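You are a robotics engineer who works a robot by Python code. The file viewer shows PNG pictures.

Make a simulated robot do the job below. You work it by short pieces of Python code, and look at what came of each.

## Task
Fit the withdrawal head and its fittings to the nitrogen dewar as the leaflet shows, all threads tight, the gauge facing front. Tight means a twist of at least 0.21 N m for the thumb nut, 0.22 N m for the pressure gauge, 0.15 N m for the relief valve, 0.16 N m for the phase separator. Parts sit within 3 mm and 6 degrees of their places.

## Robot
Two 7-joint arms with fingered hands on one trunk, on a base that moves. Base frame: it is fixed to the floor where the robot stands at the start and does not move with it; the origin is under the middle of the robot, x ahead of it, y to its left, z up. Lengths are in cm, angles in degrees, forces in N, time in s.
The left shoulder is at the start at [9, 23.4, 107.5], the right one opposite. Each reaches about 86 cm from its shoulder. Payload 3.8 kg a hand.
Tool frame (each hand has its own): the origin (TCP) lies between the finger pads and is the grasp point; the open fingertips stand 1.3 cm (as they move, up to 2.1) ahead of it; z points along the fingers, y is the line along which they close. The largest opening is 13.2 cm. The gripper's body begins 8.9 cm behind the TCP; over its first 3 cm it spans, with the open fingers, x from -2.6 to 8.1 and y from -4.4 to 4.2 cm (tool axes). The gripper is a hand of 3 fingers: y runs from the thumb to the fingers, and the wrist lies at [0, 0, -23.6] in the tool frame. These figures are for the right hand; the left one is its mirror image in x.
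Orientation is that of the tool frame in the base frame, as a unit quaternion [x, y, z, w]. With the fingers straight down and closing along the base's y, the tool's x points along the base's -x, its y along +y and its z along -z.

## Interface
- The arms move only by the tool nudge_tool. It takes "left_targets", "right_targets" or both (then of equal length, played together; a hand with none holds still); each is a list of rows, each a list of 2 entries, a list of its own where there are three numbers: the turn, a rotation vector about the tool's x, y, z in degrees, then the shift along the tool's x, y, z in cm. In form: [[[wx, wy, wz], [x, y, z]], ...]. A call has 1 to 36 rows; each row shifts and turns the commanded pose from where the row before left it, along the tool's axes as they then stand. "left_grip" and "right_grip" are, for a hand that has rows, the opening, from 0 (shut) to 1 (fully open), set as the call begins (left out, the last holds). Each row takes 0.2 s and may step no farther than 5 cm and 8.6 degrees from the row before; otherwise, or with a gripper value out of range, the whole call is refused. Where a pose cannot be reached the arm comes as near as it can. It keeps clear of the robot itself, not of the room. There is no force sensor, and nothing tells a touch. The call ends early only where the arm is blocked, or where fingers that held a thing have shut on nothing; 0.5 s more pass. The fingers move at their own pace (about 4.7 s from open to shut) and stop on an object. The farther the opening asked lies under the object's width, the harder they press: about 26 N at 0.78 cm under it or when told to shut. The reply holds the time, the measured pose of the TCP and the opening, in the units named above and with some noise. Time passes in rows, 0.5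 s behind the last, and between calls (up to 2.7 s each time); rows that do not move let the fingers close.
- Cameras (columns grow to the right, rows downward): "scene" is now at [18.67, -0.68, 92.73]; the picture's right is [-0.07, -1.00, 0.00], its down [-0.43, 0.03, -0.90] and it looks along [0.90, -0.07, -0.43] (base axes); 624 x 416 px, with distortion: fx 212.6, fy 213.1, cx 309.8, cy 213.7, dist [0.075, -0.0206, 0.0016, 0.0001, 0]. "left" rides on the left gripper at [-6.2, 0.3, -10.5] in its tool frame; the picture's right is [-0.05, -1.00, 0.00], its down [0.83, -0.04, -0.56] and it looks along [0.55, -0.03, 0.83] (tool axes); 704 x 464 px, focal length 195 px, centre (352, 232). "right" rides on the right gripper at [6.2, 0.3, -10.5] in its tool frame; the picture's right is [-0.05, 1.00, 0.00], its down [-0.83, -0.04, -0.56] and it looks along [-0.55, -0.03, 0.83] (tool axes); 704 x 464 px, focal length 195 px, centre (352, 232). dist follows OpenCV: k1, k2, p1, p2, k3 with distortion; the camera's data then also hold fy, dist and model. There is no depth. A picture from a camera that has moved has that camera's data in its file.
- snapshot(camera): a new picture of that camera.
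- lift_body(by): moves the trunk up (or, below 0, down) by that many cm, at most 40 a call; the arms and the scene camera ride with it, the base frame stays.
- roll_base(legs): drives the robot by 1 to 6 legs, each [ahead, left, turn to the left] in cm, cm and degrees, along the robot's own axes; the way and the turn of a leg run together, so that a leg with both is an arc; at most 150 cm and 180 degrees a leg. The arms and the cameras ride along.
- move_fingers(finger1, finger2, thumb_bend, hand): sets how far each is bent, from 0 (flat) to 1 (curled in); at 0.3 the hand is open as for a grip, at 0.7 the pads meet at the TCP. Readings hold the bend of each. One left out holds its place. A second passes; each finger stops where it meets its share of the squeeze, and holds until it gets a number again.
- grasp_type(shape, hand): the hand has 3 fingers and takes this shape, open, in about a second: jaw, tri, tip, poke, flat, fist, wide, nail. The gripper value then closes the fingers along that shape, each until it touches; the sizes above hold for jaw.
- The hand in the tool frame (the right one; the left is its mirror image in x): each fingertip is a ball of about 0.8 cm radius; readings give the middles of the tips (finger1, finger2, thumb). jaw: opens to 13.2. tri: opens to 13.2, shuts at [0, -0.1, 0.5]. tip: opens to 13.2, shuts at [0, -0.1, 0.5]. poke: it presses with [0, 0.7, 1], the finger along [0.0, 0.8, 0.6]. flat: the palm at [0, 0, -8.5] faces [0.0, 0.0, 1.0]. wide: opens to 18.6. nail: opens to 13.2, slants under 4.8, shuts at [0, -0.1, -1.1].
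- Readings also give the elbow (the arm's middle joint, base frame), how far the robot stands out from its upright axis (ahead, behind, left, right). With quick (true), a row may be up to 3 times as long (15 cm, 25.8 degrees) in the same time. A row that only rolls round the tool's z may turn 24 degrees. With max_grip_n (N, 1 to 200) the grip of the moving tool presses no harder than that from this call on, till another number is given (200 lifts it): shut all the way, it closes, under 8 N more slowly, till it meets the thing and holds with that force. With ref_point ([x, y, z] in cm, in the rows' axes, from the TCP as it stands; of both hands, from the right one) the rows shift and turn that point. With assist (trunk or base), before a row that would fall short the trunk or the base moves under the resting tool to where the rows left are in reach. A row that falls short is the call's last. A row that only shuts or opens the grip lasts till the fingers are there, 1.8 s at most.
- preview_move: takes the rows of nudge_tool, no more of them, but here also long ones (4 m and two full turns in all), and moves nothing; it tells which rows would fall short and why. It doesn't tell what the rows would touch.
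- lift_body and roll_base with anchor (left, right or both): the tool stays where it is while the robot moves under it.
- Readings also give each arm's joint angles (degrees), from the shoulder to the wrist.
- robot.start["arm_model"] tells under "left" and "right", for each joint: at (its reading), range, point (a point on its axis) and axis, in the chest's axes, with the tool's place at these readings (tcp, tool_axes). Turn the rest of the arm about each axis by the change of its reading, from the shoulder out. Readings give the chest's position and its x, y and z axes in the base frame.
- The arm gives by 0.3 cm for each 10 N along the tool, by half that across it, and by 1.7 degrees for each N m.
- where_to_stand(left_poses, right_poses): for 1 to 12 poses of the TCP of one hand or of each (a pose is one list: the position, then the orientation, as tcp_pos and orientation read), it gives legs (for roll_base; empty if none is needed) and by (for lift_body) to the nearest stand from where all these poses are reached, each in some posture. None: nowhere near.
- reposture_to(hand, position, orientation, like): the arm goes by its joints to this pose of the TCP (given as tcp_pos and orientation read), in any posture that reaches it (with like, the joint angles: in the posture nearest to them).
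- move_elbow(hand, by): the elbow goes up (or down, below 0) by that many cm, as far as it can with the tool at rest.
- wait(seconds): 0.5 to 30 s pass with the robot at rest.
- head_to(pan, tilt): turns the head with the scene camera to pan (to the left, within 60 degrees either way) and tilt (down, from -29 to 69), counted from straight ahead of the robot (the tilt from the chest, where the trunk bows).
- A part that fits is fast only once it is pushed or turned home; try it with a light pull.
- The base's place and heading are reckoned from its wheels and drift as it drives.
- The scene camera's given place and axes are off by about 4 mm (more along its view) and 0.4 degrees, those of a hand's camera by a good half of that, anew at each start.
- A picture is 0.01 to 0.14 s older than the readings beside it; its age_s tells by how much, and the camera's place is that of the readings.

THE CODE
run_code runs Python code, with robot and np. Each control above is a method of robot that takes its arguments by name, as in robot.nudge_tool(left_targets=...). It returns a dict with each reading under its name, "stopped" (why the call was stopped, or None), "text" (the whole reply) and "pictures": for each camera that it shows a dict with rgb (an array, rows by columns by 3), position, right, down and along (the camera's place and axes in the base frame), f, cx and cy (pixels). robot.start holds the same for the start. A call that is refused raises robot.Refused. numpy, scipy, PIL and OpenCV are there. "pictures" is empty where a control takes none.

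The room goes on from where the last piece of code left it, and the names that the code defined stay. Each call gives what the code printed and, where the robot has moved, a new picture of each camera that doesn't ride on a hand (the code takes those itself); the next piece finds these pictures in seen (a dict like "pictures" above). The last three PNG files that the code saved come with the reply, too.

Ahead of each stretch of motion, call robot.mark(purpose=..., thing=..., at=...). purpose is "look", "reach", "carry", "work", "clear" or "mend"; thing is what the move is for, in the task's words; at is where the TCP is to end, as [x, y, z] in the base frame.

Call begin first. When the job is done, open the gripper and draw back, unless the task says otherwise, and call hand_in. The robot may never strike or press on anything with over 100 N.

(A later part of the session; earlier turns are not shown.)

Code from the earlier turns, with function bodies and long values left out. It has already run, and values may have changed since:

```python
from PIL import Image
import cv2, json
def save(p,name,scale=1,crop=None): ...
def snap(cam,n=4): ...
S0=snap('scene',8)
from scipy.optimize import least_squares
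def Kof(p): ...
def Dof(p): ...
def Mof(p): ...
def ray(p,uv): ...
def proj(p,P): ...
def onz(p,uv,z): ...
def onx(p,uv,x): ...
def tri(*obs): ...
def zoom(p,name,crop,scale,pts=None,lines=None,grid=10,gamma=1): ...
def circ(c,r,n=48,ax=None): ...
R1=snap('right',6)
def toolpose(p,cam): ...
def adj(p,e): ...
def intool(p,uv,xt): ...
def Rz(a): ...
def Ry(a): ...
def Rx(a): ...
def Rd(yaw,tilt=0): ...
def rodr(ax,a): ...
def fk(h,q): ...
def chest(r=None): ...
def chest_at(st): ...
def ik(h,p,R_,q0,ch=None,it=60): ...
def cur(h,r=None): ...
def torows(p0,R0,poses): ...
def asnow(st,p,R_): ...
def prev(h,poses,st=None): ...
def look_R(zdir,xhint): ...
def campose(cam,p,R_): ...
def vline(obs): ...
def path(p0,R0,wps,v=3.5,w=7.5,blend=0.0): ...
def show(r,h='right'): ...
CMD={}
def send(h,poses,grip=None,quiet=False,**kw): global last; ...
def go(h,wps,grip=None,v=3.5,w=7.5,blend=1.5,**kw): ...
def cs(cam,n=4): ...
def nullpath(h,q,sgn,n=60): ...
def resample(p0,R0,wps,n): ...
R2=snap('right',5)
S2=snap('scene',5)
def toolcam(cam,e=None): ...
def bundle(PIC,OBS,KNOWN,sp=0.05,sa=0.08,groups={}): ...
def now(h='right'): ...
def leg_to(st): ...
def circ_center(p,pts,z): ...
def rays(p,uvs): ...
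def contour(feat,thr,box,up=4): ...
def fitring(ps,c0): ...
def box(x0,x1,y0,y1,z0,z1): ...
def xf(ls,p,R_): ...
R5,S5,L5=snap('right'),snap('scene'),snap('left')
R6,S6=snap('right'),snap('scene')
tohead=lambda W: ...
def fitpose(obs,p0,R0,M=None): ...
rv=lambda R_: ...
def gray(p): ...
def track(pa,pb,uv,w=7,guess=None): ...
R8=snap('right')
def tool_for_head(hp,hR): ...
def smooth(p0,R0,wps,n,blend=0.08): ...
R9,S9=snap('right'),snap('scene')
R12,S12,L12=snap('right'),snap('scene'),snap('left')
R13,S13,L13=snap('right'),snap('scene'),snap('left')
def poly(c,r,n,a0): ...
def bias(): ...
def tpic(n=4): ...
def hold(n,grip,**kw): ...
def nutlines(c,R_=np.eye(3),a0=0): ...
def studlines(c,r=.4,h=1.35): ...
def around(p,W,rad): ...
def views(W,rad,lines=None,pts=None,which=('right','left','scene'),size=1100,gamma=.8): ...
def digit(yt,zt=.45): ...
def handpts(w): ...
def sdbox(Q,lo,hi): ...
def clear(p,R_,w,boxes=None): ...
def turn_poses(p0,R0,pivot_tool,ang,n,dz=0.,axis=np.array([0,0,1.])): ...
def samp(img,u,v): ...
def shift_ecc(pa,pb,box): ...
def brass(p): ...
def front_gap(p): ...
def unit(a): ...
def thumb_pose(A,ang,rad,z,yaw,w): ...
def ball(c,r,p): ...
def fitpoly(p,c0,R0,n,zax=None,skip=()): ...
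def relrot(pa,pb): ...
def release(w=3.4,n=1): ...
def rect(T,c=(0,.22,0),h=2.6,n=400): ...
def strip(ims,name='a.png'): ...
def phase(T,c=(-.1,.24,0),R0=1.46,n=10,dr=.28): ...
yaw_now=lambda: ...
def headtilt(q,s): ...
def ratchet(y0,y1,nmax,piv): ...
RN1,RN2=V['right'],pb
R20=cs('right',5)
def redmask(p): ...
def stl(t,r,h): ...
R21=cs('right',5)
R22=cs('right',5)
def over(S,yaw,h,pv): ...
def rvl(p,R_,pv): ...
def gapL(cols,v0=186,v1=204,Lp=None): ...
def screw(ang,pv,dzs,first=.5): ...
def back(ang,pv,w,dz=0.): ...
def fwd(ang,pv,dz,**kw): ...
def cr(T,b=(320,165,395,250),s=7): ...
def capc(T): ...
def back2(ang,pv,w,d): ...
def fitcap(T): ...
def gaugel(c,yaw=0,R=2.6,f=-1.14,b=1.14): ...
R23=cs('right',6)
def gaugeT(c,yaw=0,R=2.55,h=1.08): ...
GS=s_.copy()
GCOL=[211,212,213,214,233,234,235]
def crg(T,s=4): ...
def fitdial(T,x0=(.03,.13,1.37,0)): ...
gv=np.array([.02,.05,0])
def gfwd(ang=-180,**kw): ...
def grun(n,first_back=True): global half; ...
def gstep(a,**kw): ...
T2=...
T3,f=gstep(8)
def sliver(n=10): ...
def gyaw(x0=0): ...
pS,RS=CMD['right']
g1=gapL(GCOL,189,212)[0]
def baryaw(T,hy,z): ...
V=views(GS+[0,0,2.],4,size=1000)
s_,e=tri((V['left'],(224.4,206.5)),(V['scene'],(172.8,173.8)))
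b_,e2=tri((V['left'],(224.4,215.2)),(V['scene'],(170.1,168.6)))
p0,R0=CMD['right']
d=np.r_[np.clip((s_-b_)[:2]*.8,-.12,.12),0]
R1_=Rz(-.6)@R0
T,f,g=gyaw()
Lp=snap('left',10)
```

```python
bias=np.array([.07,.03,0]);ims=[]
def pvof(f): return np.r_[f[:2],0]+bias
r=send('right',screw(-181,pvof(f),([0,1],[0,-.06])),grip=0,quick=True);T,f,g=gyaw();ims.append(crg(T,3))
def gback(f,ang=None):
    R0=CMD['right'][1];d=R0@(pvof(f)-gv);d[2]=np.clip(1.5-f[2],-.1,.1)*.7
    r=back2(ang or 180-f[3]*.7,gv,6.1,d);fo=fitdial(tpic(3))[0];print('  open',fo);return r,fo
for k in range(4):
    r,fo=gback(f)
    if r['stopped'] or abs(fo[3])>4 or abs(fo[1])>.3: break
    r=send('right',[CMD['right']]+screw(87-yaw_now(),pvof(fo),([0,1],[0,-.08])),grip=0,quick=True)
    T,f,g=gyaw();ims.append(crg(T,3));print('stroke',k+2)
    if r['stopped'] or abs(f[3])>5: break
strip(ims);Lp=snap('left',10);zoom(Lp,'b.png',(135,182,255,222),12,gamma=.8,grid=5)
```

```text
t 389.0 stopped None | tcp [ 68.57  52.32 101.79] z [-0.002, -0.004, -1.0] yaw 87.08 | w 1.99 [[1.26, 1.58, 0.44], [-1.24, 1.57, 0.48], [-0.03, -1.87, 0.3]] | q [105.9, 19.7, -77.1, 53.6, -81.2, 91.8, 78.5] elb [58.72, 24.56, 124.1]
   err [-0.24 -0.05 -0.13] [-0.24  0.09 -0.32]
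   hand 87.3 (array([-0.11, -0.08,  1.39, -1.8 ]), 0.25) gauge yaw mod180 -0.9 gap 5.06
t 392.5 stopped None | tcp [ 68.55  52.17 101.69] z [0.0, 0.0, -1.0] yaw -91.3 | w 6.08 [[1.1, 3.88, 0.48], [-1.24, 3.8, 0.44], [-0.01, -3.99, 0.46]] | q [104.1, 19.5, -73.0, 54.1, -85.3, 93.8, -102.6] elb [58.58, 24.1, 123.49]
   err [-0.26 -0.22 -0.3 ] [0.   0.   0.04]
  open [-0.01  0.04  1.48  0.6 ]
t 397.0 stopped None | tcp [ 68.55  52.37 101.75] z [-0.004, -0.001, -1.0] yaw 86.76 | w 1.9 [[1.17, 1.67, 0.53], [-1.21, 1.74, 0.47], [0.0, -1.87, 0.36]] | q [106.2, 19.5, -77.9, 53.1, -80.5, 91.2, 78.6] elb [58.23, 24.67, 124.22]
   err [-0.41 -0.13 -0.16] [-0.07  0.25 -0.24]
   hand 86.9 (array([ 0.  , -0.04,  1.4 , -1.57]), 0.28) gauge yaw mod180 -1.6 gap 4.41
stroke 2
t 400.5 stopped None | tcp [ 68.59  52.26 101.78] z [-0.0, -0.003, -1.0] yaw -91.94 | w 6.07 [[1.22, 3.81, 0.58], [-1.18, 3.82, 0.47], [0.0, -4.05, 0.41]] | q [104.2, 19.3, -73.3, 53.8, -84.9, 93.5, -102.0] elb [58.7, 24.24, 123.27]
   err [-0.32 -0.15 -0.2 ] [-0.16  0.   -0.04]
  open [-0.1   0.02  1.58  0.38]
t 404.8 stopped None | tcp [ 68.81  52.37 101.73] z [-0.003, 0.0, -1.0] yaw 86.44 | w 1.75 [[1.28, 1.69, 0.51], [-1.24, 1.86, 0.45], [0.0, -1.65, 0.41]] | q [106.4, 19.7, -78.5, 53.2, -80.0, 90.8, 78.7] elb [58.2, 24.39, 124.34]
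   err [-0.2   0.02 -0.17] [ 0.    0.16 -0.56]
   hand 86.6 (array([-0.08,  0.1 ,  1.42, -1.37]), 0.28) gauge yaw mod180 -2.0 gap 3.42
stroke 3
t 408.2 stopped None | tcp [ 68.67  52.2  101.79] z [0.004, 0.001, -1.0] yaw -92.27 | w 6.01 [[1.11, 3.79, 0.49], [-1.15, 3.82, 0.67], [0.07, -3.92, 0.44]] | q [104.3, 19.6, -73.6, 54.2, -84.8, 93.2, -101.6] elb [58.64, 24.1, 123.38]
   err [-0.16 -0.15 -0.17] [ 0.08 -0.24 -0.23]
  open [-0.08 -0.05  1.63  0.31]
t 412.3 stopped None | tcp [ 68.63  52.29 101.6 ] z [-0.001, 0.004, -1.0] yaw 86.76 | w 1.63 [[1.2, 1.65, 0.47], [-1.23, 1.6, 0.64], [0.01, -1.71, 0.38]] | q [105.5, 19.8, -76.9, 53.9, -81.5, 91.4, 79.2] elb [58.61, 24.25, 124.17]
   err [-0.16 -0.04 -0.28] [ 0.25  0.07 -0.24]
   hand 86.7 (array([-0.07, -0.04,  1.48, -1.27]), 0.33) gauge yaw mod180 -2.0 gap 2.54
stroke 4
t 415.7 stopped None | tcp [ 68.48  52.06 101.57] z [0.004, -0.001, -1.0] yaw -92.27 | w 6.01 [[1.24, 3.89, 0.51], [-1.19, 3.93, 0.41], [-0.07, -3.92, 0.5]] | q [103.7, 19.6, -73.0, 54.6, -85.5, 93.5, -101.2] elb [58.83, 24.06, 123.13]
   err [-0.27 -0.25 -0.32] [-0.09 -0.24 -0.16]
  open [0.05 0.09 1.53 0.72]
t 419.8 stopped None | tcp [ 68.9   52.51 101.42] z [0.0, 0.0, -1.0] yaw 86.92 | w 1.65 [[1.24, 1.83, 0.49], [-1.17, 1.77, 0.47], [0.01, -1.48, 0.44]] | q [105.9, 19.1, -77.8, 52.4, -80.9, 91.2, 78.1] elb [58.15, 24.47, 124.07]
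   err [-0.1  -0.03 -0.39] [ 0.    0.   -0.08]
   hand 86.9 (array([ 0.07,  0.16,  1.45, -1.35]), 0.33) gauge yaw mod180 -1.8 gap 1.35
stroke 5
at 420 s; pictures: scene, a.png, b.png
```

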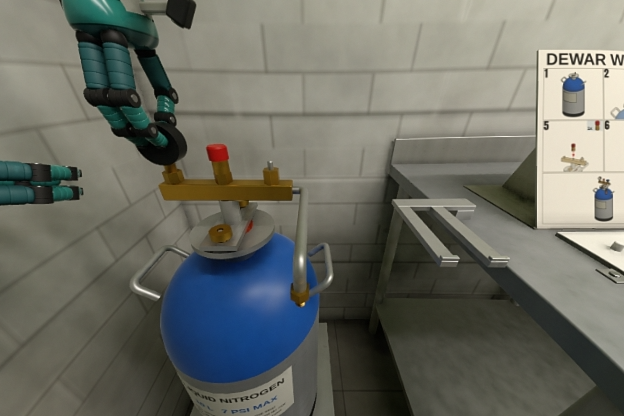

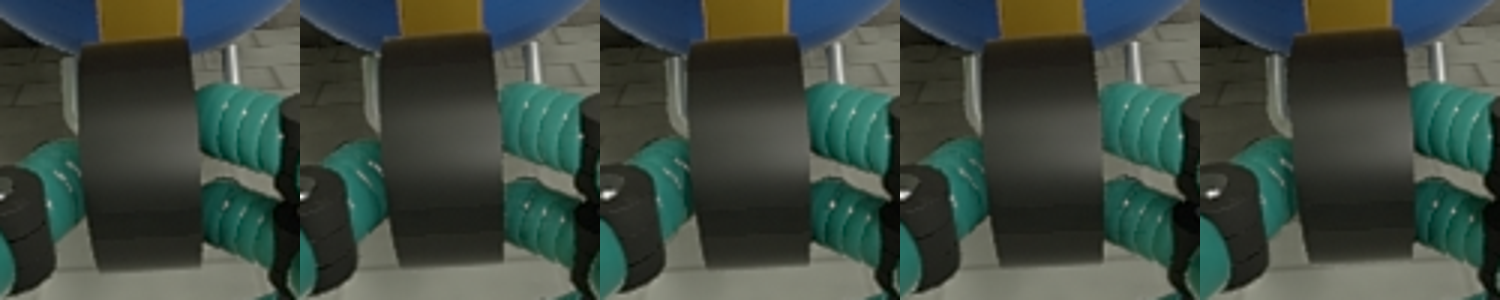

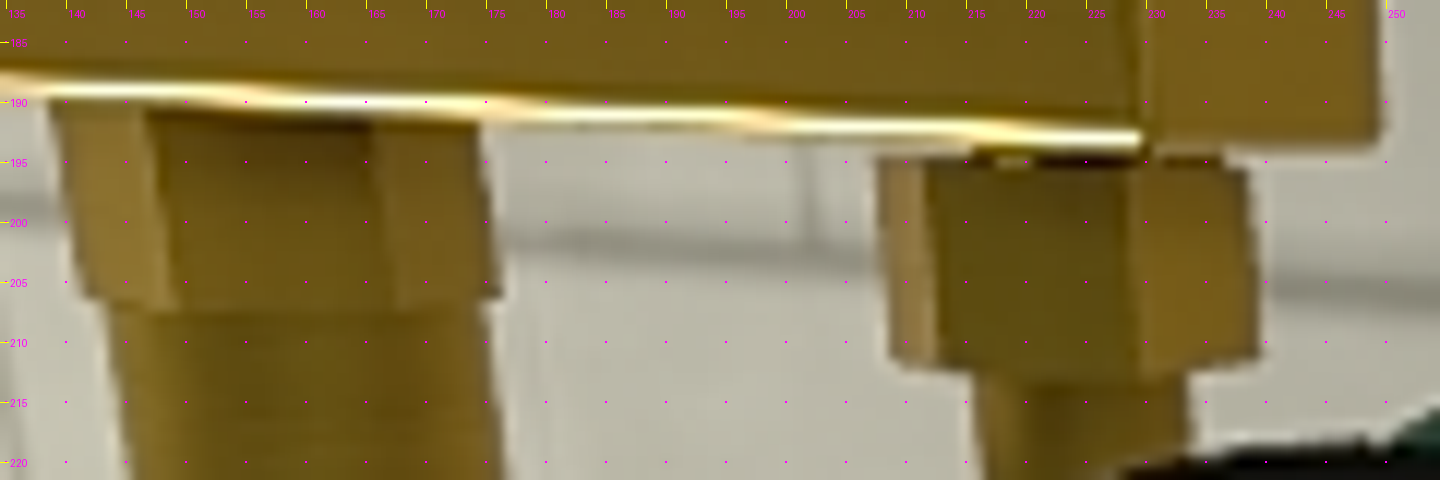

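```python
f[:2]=(f[:2]+gv[:2]-bias[:2])/2
r,fo=gback(f)
ps=screw(96-yaw_now(),pvof(fo),([0,1],[0,-.08]));ps+=turn_poses(*ps[-1],pvof(fo),-16,2)
r=send('right',[CMD['right']]+ps,grip=0,quick=True,max_grip_n=22)
T,f,g=gyaw(-6);strip([crg(T,5)]);Lp=snap('left',10);zoom(Lp,'b.png',(135,182,255,222),12,gamma=.8,grid=5)
```

```text
t 423.5 stopped None | tcp [ 68.57  52.35 101.53] z [0.0, 0.0, -1.0] yaw -92.27 | w 6.05 [[1.21, 3.81, 0.57], [-1.19, 3.7, 0.53], [-0.03, -3.94, 0.54]] | q [104.0, 19.2, -73.4, 53.7, -85.0, 93.3, -101.8] elb [58.69, 24.45, 123.35]
   err [-0.26 -0.1  -0.31] [ 0.    0.   -0.21]
  open [-0.14  0.03  1.62  0.3 ]
t 427.7 stopped None | tcp [ 68.64  52.34 101.47] z [-0.003, -0.005, -1.0] yaw 80.34 | w 1.61 [[1.19, 1.65, 0.42], [-1.2, 1.8, 0.51], [-0.02, -1.62, 0.39]] | q [105.2, 19.3, -77.0, 53.0, -81.6, 91.6, 84.9] elb [58.59, 24.31, 124.05]
   err [-0.29  0.04 -0.29] [-0.31  0.19  0.34]
   hand 80.4 (array([-0.17,  0.07,  1.5 , -7.28]), 0.28) gauge yaw mod180 -2.3 gap 0.9
at 428 s; pictures: scene, a.png, b.png
```

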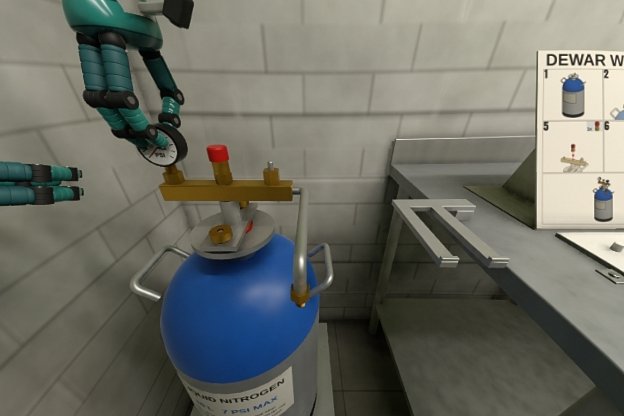

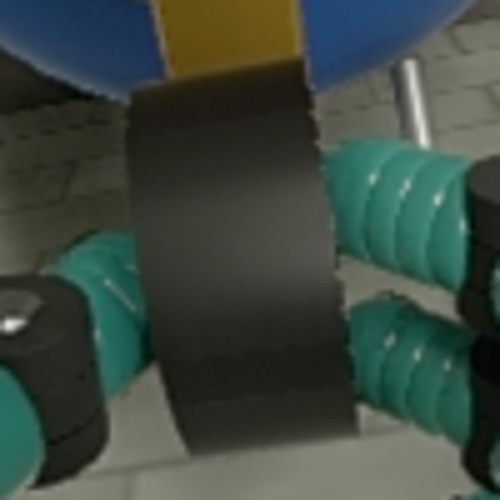

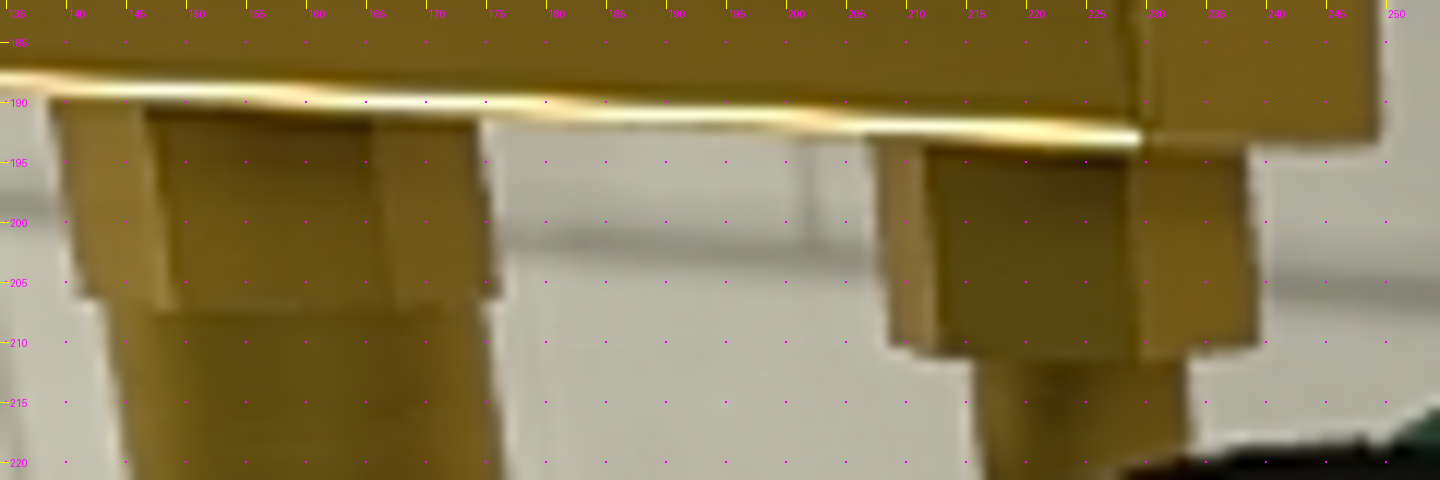

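```python
r=send('right',turn_poses(*CMD['right'],pvof(f),-5,1),grip=0);T,f,g=gyaw(-11)
pa=cs('right',8)
robot.mark(purpose="clear",thing="pressure gauge",at=[68.7,52.3,106])
r=hold(1,5.0/13.2);pb=cs('right',8);print(relrot(pa,pb));T,f,g=gyaw(-12)
VS=np.array([68.21,45.24,96.14])+Rz(-2.7)@np.array([0,-7,2.0])
V=views(VS-[0,0,.8],2.5,size=900)
```

```text
t 428.2 stopped None | tcp [ 68.64  52.29 101.48] z [-0.001, -0.006, -1.0] yaw 75.62 | w 1.65 [[1.19, 1.46, 0.56], [-1.18, 1.88, 0.5], [-0.02, -1.62, 0.39]] | q [105.3, 19.6, -77.2, 53.5, -81.6, 91.4, 89.9] elb [58.56, 24.2, 123.95]
   err [-0.28 -0.   -0.28] [-0.32  0.04  0.62]
   hand 75.7 (array([ -0.26,   0.04,   1.59, -10.76]), 0.24) gauge yaw mod180 -3.6 gap 0.88
t 429.5 stopped None | tcp [ 68.73  52.19 101.59] z [0.001, -0.004, -1.0] yaw 74.73 | w 4.89 [[1.17, 3.28, 0.55], [-1.15, 3.32, 0.51], [0.02, -3.4, 0.33]] | q [105.3, 19.6, -77.2, 53.5, -81.5, 91.5, 90.6] elb [58.35, 24.36, 123.86]
   err [-0.19 -0.1  -0.17] [-0.25 -0.05 -0.27]
(array([-0.17,  0.02,  0.14]), [-0.082, -0.003, -0.91], 47, np.float64(0.157))
   hand 74.9 (array([ -0.36,   0.03,   1.76, -11.24]), 0.21) gauge yaw mod180 -3.9 gap 0.88
Traceback (most recent call last):
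  File "code153", line 6, in <module>
    V=views(VS-[0,0,.8],2.5,size=900)
  File "code55", line 10, in views
    p=cs(cam);out[cam]=p;b=around(p,W,rad);zoom(p,fn,b,min(16,size/max(b[2]-b[0],b[3]-b[1])),lines=lines,pts=pts,gamma=gamma)
                                           ~~~~^^^^^^^^^^^^^^^^^^^^^^^^^^^^^^^^^^^^^^^^^^^^^^^^^^^^^^^^^^^^^^^^^^^^^^^^^^^^^^
  File "code3", line 28, in zoom
    im=Image.fromarray(a.astype('uint8')).crop((x0,y0,x1,y1)).resize((int((x1-x0)*scale),int((y1-y0)*scale)),Image.BICUBIC)
       ~~~~~~~~~~~~~~~~~~~~~~~~~~~~~~~~~~~~~~~^^^^^^^^^^^^^^^
ValueError: Coordinate 'lower' is less than 'upper'
at 430 s; pictures: scene
```

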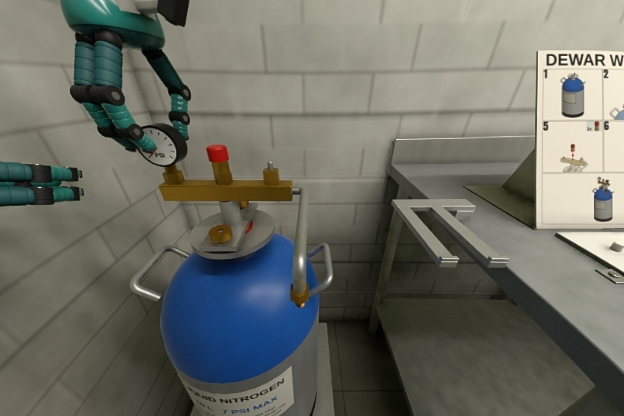

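```python
S26=cs('scene',8);L26=cs('left',8)
def tile(items,name,size=450,gamma=.8):
    ims=[]
    for p,W,rad,ls in items:
        b=around(p,W,rad)
        if b[2]-b[0]<4 or b[3]-b[1]<4: continue
        zoom(p,'tmp_.jpg',b,size/max(b[2]-b[0],b[3]-b[1]),lines=ls,gamma=gamma);im=Image.new('RGB',(size,size));im.paste(Image.open('tmp_.jpg'),(0,0));ims.append(np.asarray(im))
    n=min(3,len(ims))
    while len(ims)%n: ims.append(ims[0]*0)
    Image.fromarray(np.vstack([np.hstack(ims[i:i+n]) for i in range(0,len(ims),n)])).save(name)
tile([(p,VS-[0,0,.6],1.8,None) for p in (S26,L26,V['right'],RN1,R12,R13)],'a.png')
HW=np.array([61.55,-27.6,88.1])
def hwl(c,r=2.6): return [circ(c,r),circ(c-[0,0,1.],r),circ(c-[0,0,2.48],.8)]
tile([(p,HW-[0,0,1],3.6,hwl(HW)) for p in (R20,R21,R22,R23,R8,R9)],'b.png')
print([(k,np.round(globals()[k]['position'],1)) for k in ('S0','S1','S2','S3','S4','S5','S6','S7','S10','R1','R2','R3','R4','R5','R6','R7','R8','R9','R10','R11')])
```

```text
[('S0', array([18.7, -0.7, 92.7])), ('S1', array([ 19.9,   2.4, 109.2])), ('S2', array([ 19.9,   2.4, 109.3])), ('S3', array([ 38.6,  33.9, 106.4])), ('S4', array([ 38.6,  33.9, 106.4])), ('S5', array([ 38.6,  33.9, 106.4])), ('S6', array([ 38.6,  33.9, 106.4])), ('S7', array([ 38.6,  33.9, 106.3])), ('S10', array([ 38.6,  33.9, 106.4])), ('R1', array([ 31.6, -22.3, 124.2])), ('R2', array([ 49.9, -16.5, 107.5])), ('R3', array([ 65.7,  37.5, 114.3])), ('R4', array([62.8, 43. , 99.2])), ('R5', array([ 64.4,  -3.9, 106.9])), ('R6', array([ 64.5,  -0.4, 100.8])), ('R7', array([ 64.5,  -0.4, 106.4])), ('R8', array([ 64.5,  -0.4, 106.4])), ('R9', array([ 64.9,  -0.7, 145.7])), ('R10', array([ 68. ,  32.5, 148.2])), ('R11', array([ 68.1,  32.4, 104.1]))]
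at 430 s; pictures: a.png, b.png
```

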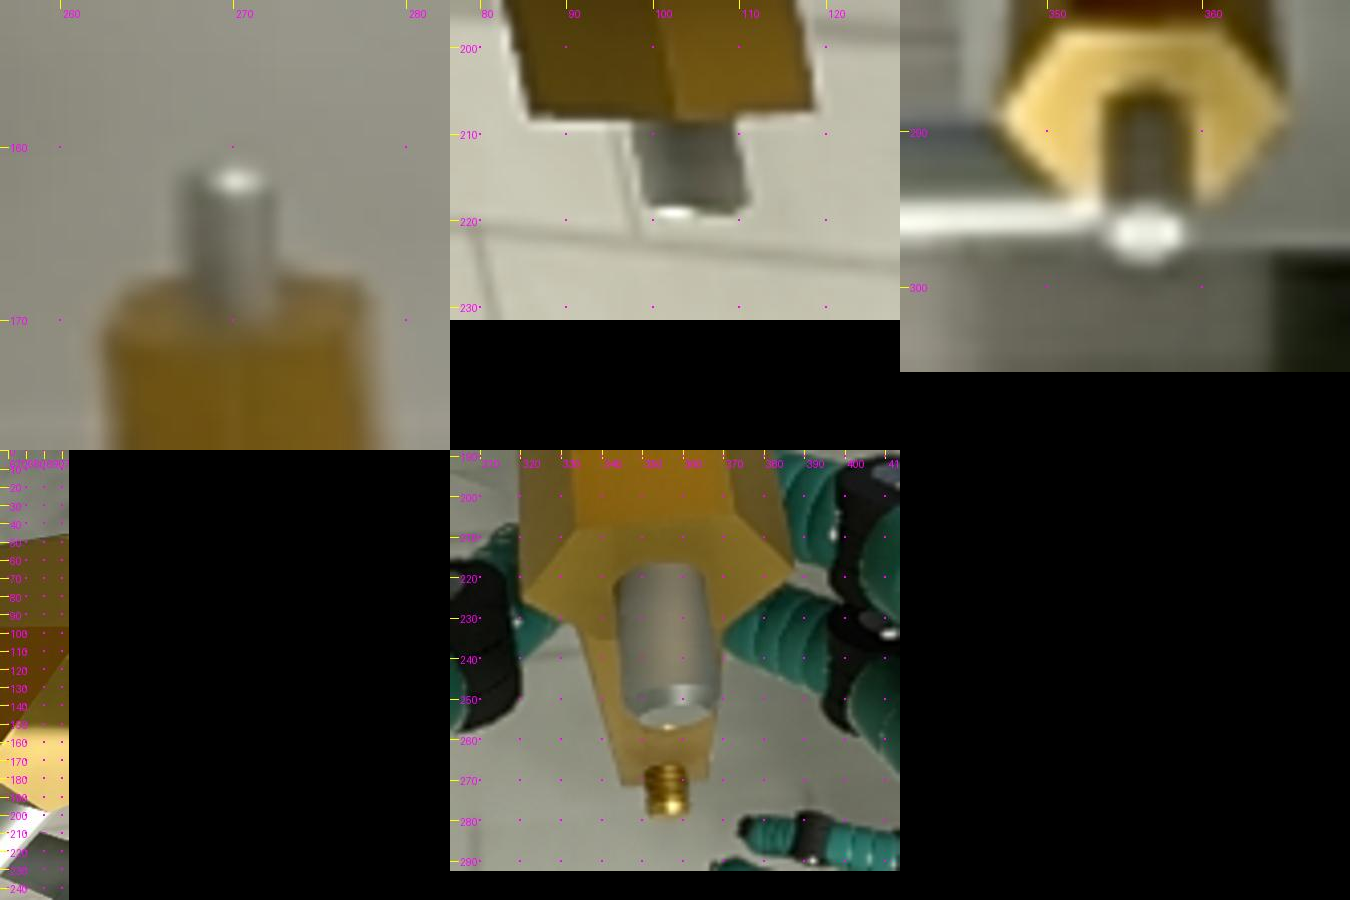

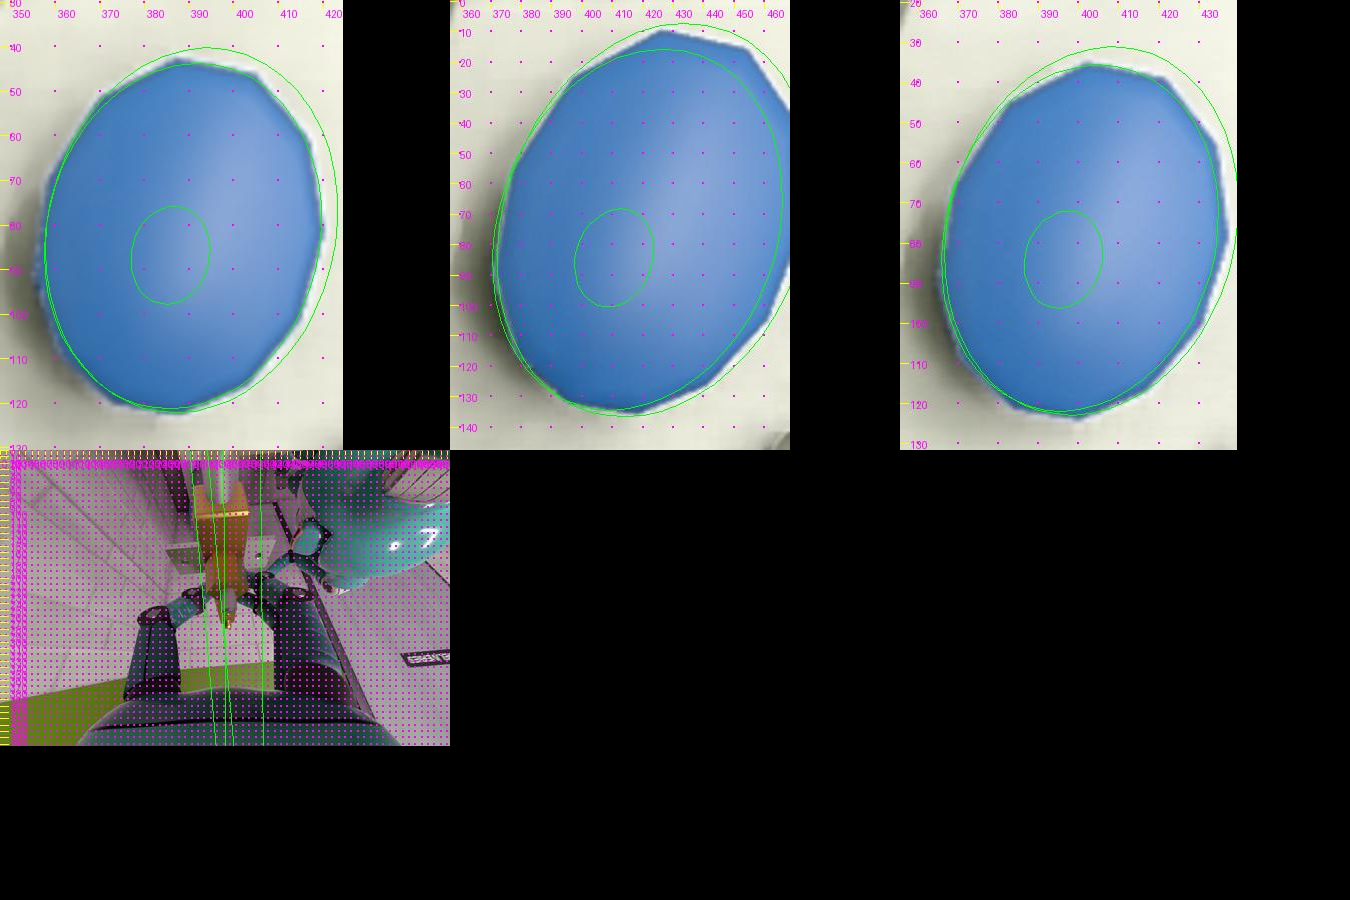

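```python
tile([(p,HW-[0,0,1],4,None) for p in (S0,S2,R2,R5,R6,R1)],'a.png')
zoom(S2,'b.png',(0,0,624,416),2,grid=0)
zoom(R2,'c.png',(0,0,704,464),2,grid=0)
```

```text
at 430 s; pictures: a.png, b.png, c.png
```

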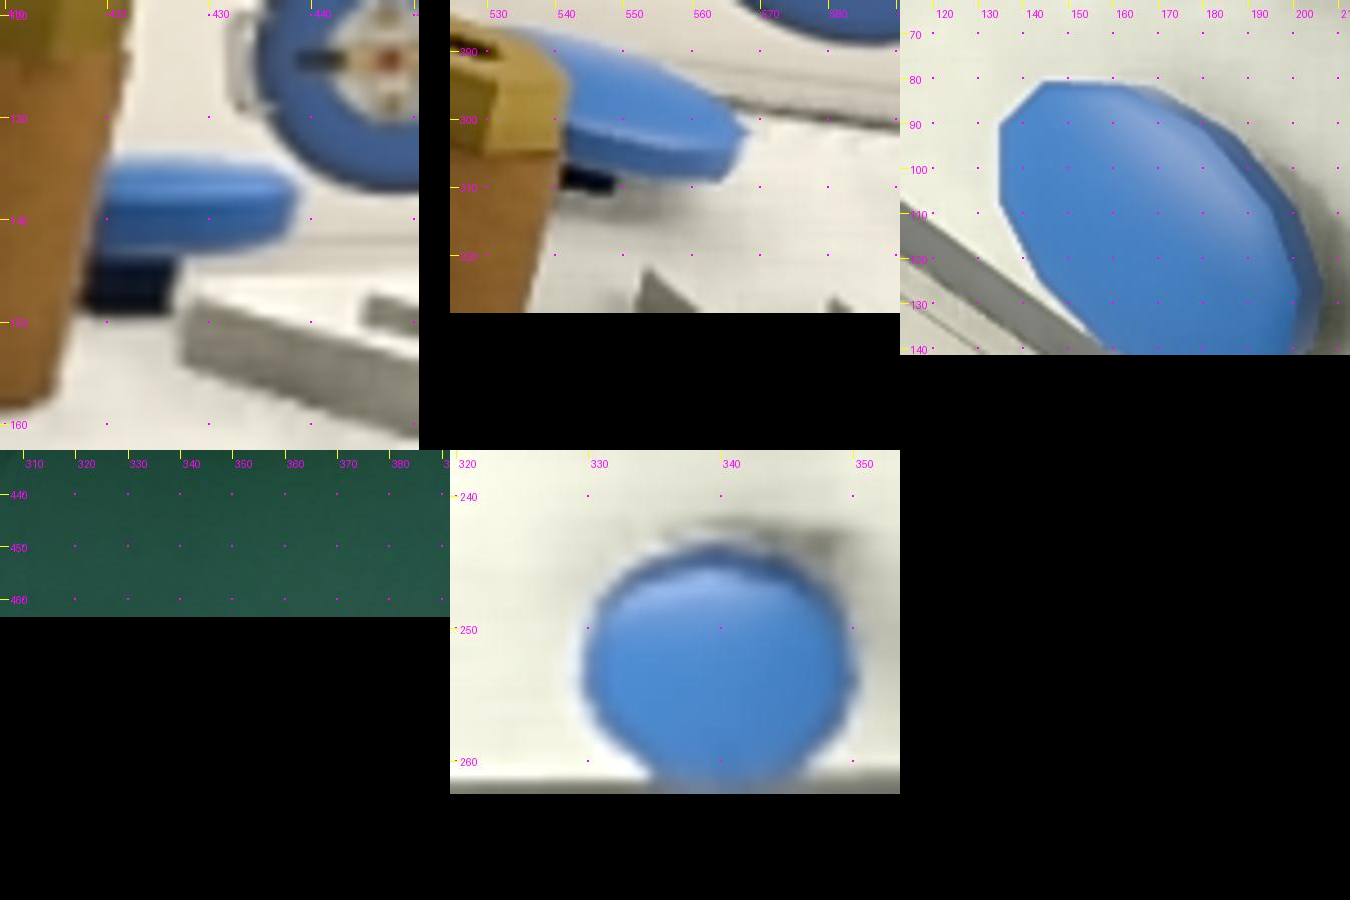

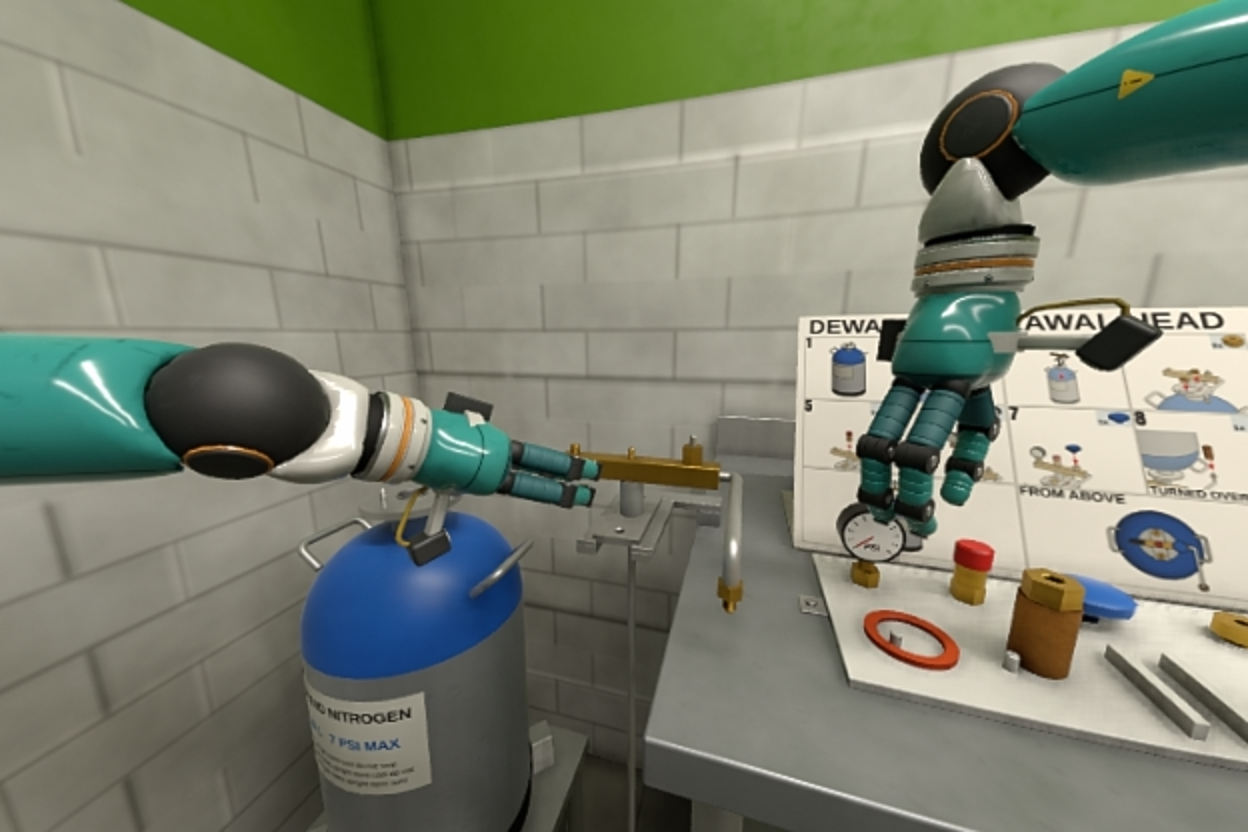

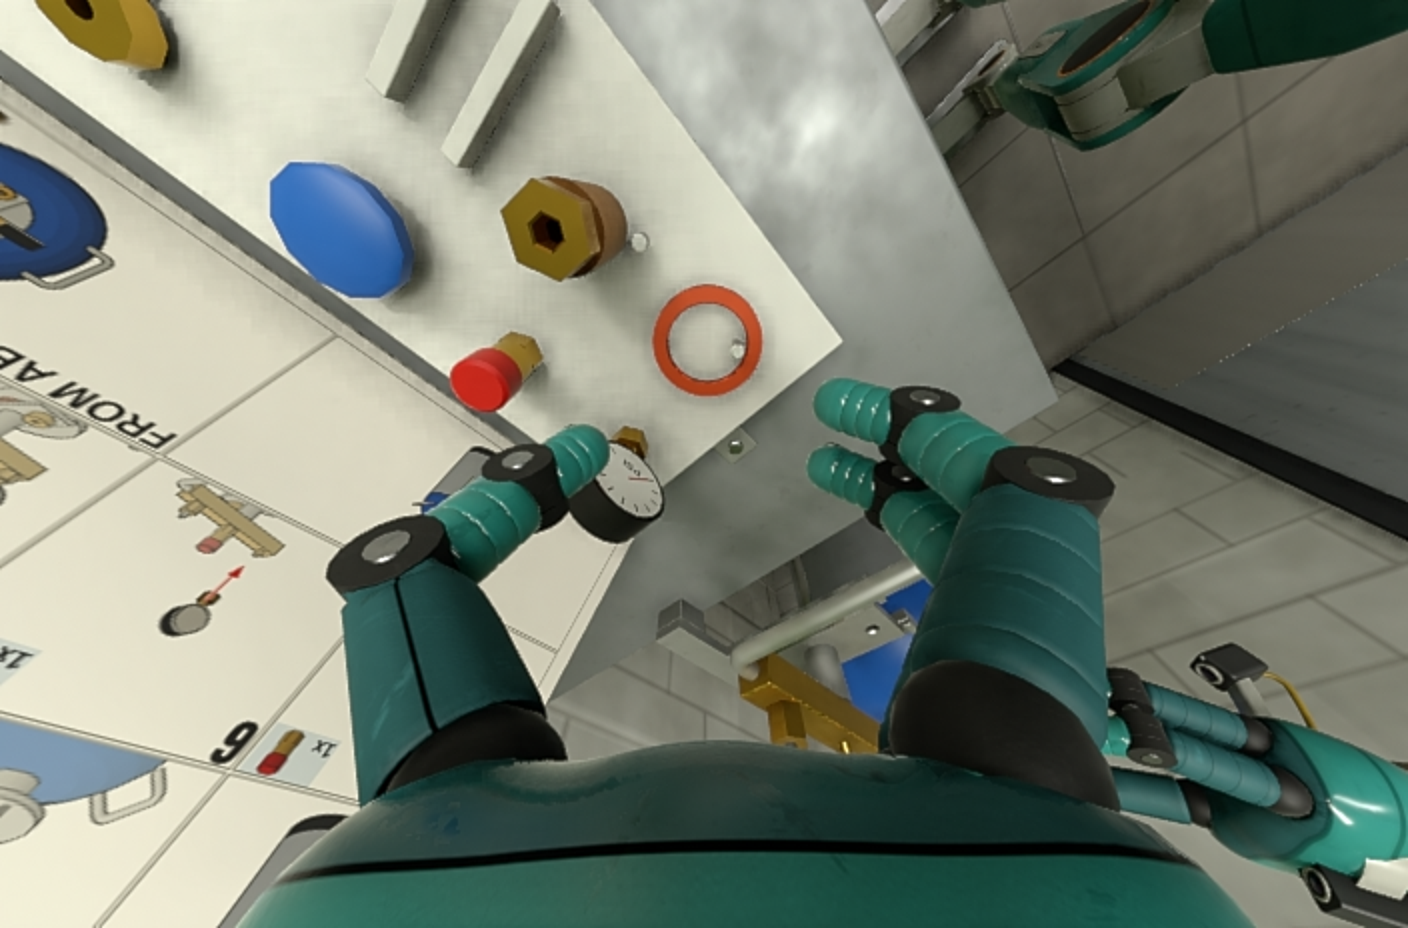

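```python
def whl(x,th=1.0): return [poly(x[:3],x[3],12,x[4]),poly(np.array(x[:3])-[0,0,th],x[3],12,x[4])]
def blue_edge(p,W,rng=7,ls=None):
    a=np.asarray(p['rgb'],'float32');s=cv2.GaussianBlur(a[...,2]-a[...,0],(0,0),.5);teal=((a[...,1]>a[...,0]*1.25)&(a[...,1]>a[...,2]*.97)).astype('float32')
    H=cv2.convexHull(proj(p,np.vstack(ls)).astype('float32'))[:,0];H2=np.vstack([H,H[:1]]);sL=np.r_[0,np.cumsum(np.linalg.norm(np.diff(H2,axis=0),axis=1))];t=np.arange(0,sL[-1],2.5);f=lambda t:np.c_[np.interp(t%sL[-1],sL,H2[:,0]),np.interp(t%sL[-1],sL,H2[:,1])]
    P=f(t);N=P-P.mean(0);N/=np.linalg.norm(N,axis=1)[:,None];o=np.arange(-rng,rng+.01,.1);uv=(P[:,None]+N[:,None]*o[None,:,None]).astype('float32')
    I=cv2.remap(cv2.GaussianBlur(a[...,0],(0,0),.5),uv[...,0],uv[...,1],cv2.INTER_CUBIC);Tl=cv2.remap(teal,uv[...,0],uv[...,1],cv2.INTER_LINEAR).mean(1)
    G=np.gradient(I,axis=1);k=G.argmax(1);ok=(G.max(1)>1.2)&(Tl<.12);return (P+N*o[k][:,None])[ok]
def fitwheel(pics,x0,free=(0,1,2,3,4),th=1.0):
    x=np.array(x0,float);free=list(free)
    for rng in (7,3):
        Q=[blue_edge(p,x[:3],rng,whl(x,th)) for p in pics]
        def res(y):
            z=x.copy();z[free]=y;out=[]
            for p,q in zip(pics,Q):
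                Hh=cv2.convexHull(proj(p,np.vstack(whl(z,th))).astype('float32'));out+=[cv2.pointPolygonTest(Hh,(float(a),float(b)),True) for a,b in q]
            return np.array(out)
        st=np.array([.01,.01,.02,.01,.3])[free];best=None
        for ph in ((0,10,20) if rng==7 else (0,)):
            y=x.copy();y[4]+=ph;s=least_squares(res,y[free],loss='cauchy',f_scale=.5,jac=lambda y:np.array([(res(y+e)-res(y-e))/(2*e.sum()) for e in np.diag(st)]).T)
            if best is None or s.cost<best.cost: best=s
        x[free]=best.x
    return x.round(2),round(float(np.median(np.abs(best.fun))),2)
x0=[61.6,-27.55,87.9,2.6,0]
print(fitwheel([R20,R21,R22],x0));xw,_=fitwheel([R20,R21,R22,R2],x0);print(xw,_)
for p in (R20,R21,R22,R2): print(fitwheel([p],[61.6,-27.55,88.0,2.6,0],(0,1,3,4)))
hub=lambda c:[circ(np.r_[c[:2],85.65],.9)]
tile([(p,HW-[0,0,1],3.6,whl(xw)+hub(xw)) for p in (R20,R21,R22,R2,S0,S2)],'a.png')
```

```text
(array([ 61.74, -27.45,  88.8 ,   2.43,  28.62]), 0.42)
[ 61.73 -27.45  88.76   2.44  28.59] 0.46
(array([ 61.69, -27.47,  88.  ,   2.59,  -1.14]), 0.16)
(array([ 61.55, -27.6 ,  88.  ,   2.58,  -1.17]), 0.23)
(array([ 61.56, -27.47,  88.  ,   2.58,  -1.69]), 0.17)
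(array([ 61.9 , -26.84,  88.  ,   2.53,  -1.24]), 0.3)
at 430 s; pictures: a.png
```

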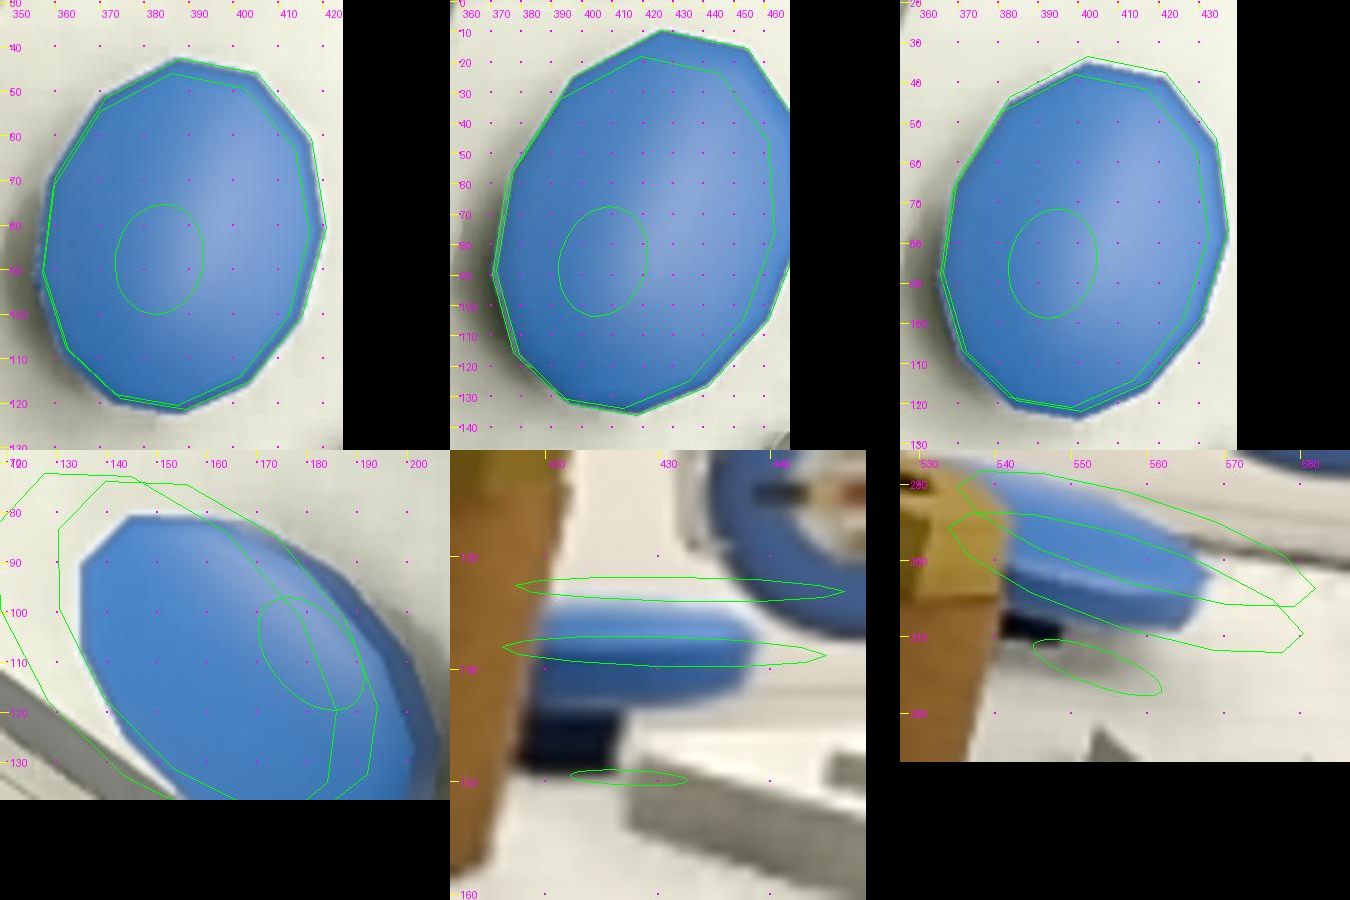

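```python
print([onz(R20,uv,86.6) for uv in ((427,133),(448,100))])
HW=np.array([61.6,-27.5,88.05]);p0,R0=CMD['right'];Rg=Rd(104,0)
wps=[(p0+[0,0,5.2],R0),(np.array([63,34,106.5]),Rd(84,0)),(np.array([62,-18,99.5]),Rd(102,0)),(HW+[.45,.1,5.],Rg)]
ps=path(p0,R0,wps,4.3,7.5,.7);print(len(ps),prev('right',ps));print(np.array([p for p,_ in ps[:4]]))
robot.mark(purpose="reach",thing="handwheel",at=[61.6,-27.5,88.1])
send('right',ps,grip=6.3/13.2)
R27=cs('right',6);pn,Rn=toolpose(snap('right',6),'right');print(pn)
T27=tpic(5);xt,e=fitwheel([T27],np.r_[Rn.T@(HW-pn),2.57,0],(0,1,3,4),-1.);print(xt,e)
zoom(T27,'a.png',(250,110,470,290),5,lines=whl(xt,-1.),gamma=.8)
```

```text
[array([ 56.32, -25.78,  86.6 ]), array([ 56.08, -28.72,  86.6 ])]
22 every row is in reach
right fingertips at the last pose, as now bent (base frame): [[59.1, -29.4, 92.3], [58.5, -27.0, 92.4], [65.3, -26.6, 92.5]]
[[ 68.92  52.29 103.87]
 [ 68.46  50.87 106.55]
 [ 67.28  47.24 106.84]
 [ 65.99  43.24 106.73]]
t 435.1 stopped None | tcp [ 61.35 -27.59  92.87] z [0.003, -0.002, -1.0] yaw -256.19 | w 6.22 [[1.23, 3.88, 0.54], [-1.21, 3.83, 0.52], [-0.04, -4.03, 0.45]] | q [71.1, 123.6, -102.1, 89.7, -62.1, 59.5, -22.7] elb [35.44, -20.69, 130.29]
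   err [-0.7  -0.19 -0.18] [-0.14 -0.18 -0.19]
[ 61.39 -27.47  93.02]
[-0.01 -0.16  4.97  2.58 15.71] 0.21
at 435 s; pictures: scene, a.png
```

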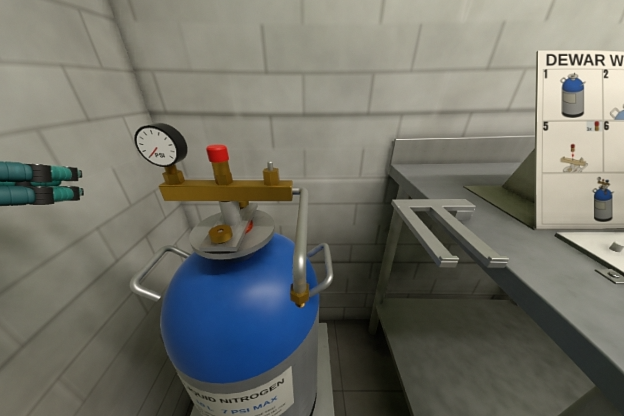

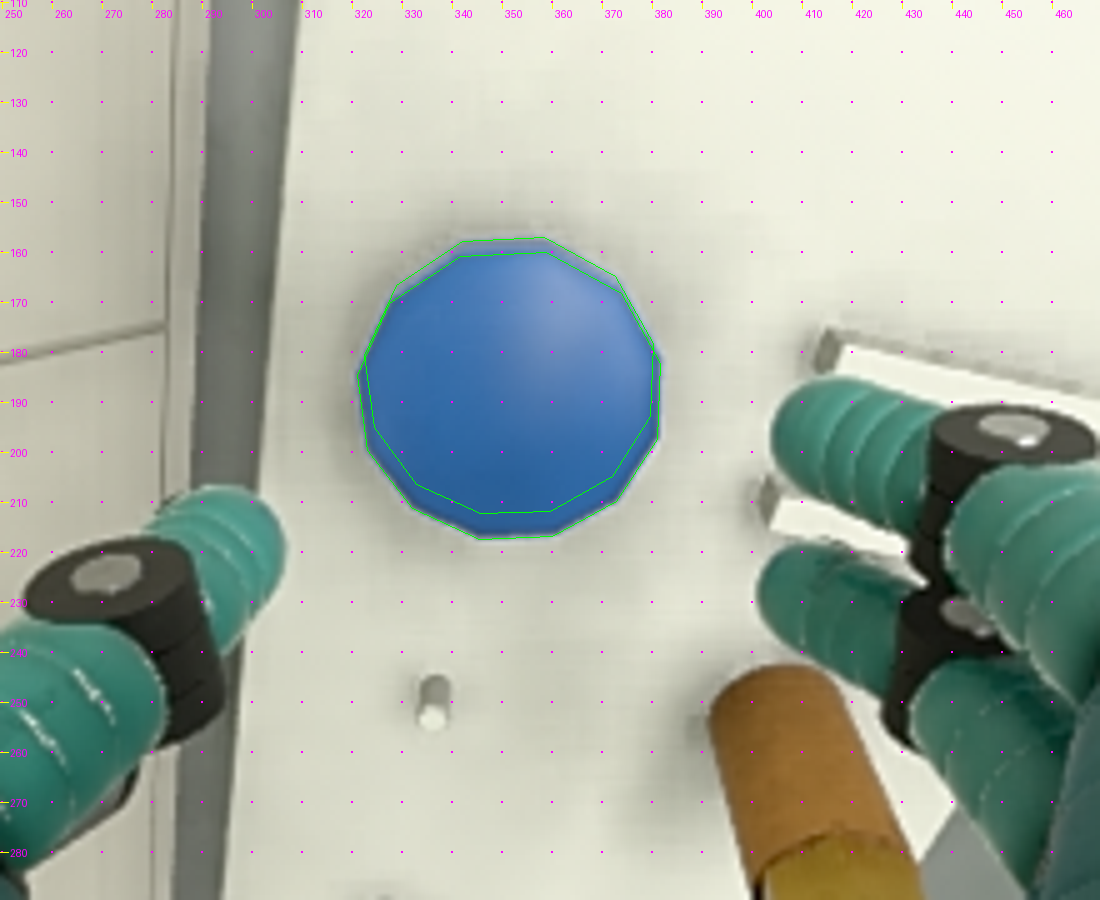

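```python
p0,R0=CMD['right'];d=Rn@(xt[:3]-np.array([0.03,.12,-.03]));R1_=Rz(-.7)@R0;print(d)
go('right',[(p0+d*[1,1,.55],R1_),(p0+d,R1_)],v=1.8,blend=.6)
T28=tpic(5);x8,e=fitwheel([T28],[0,.12,0,2.58,15],(0,1,2,4),-1.);print(x8,e,toolpose(snap('right',6),'right')[0])
zoom(T28,'a.png',(250,110,470,290),5,lines=whl(x8,-1.),gamma=.8);R28=cs('right',6)
```

```text
[ 0.27  0.09 -5.  ]
t 436.3 stopped None | tcp [ 61.82 -27.47  87.96] z [0.002, -0.001, -1.0] yaw -256.51 | w 6.22 [[1.23, 3.88, 0.54], [-1.21, 3.83, 0.52], [-0.04, -4.03, 0.45]] | q [68.0, 118.0, -107.3, 87.6, -58.9, 51.0, -23.7] elb [38.62, -20.41, 129.13]
   err [-0.5  -0.16 -0.09] [-0.07 -0.09  0.19]
[-0.1   0.18 -0.05  2.58 45.01] 0.17 [ 61.77 -27.45  88.01]
at 436 s; pictures: scene, a.png
```

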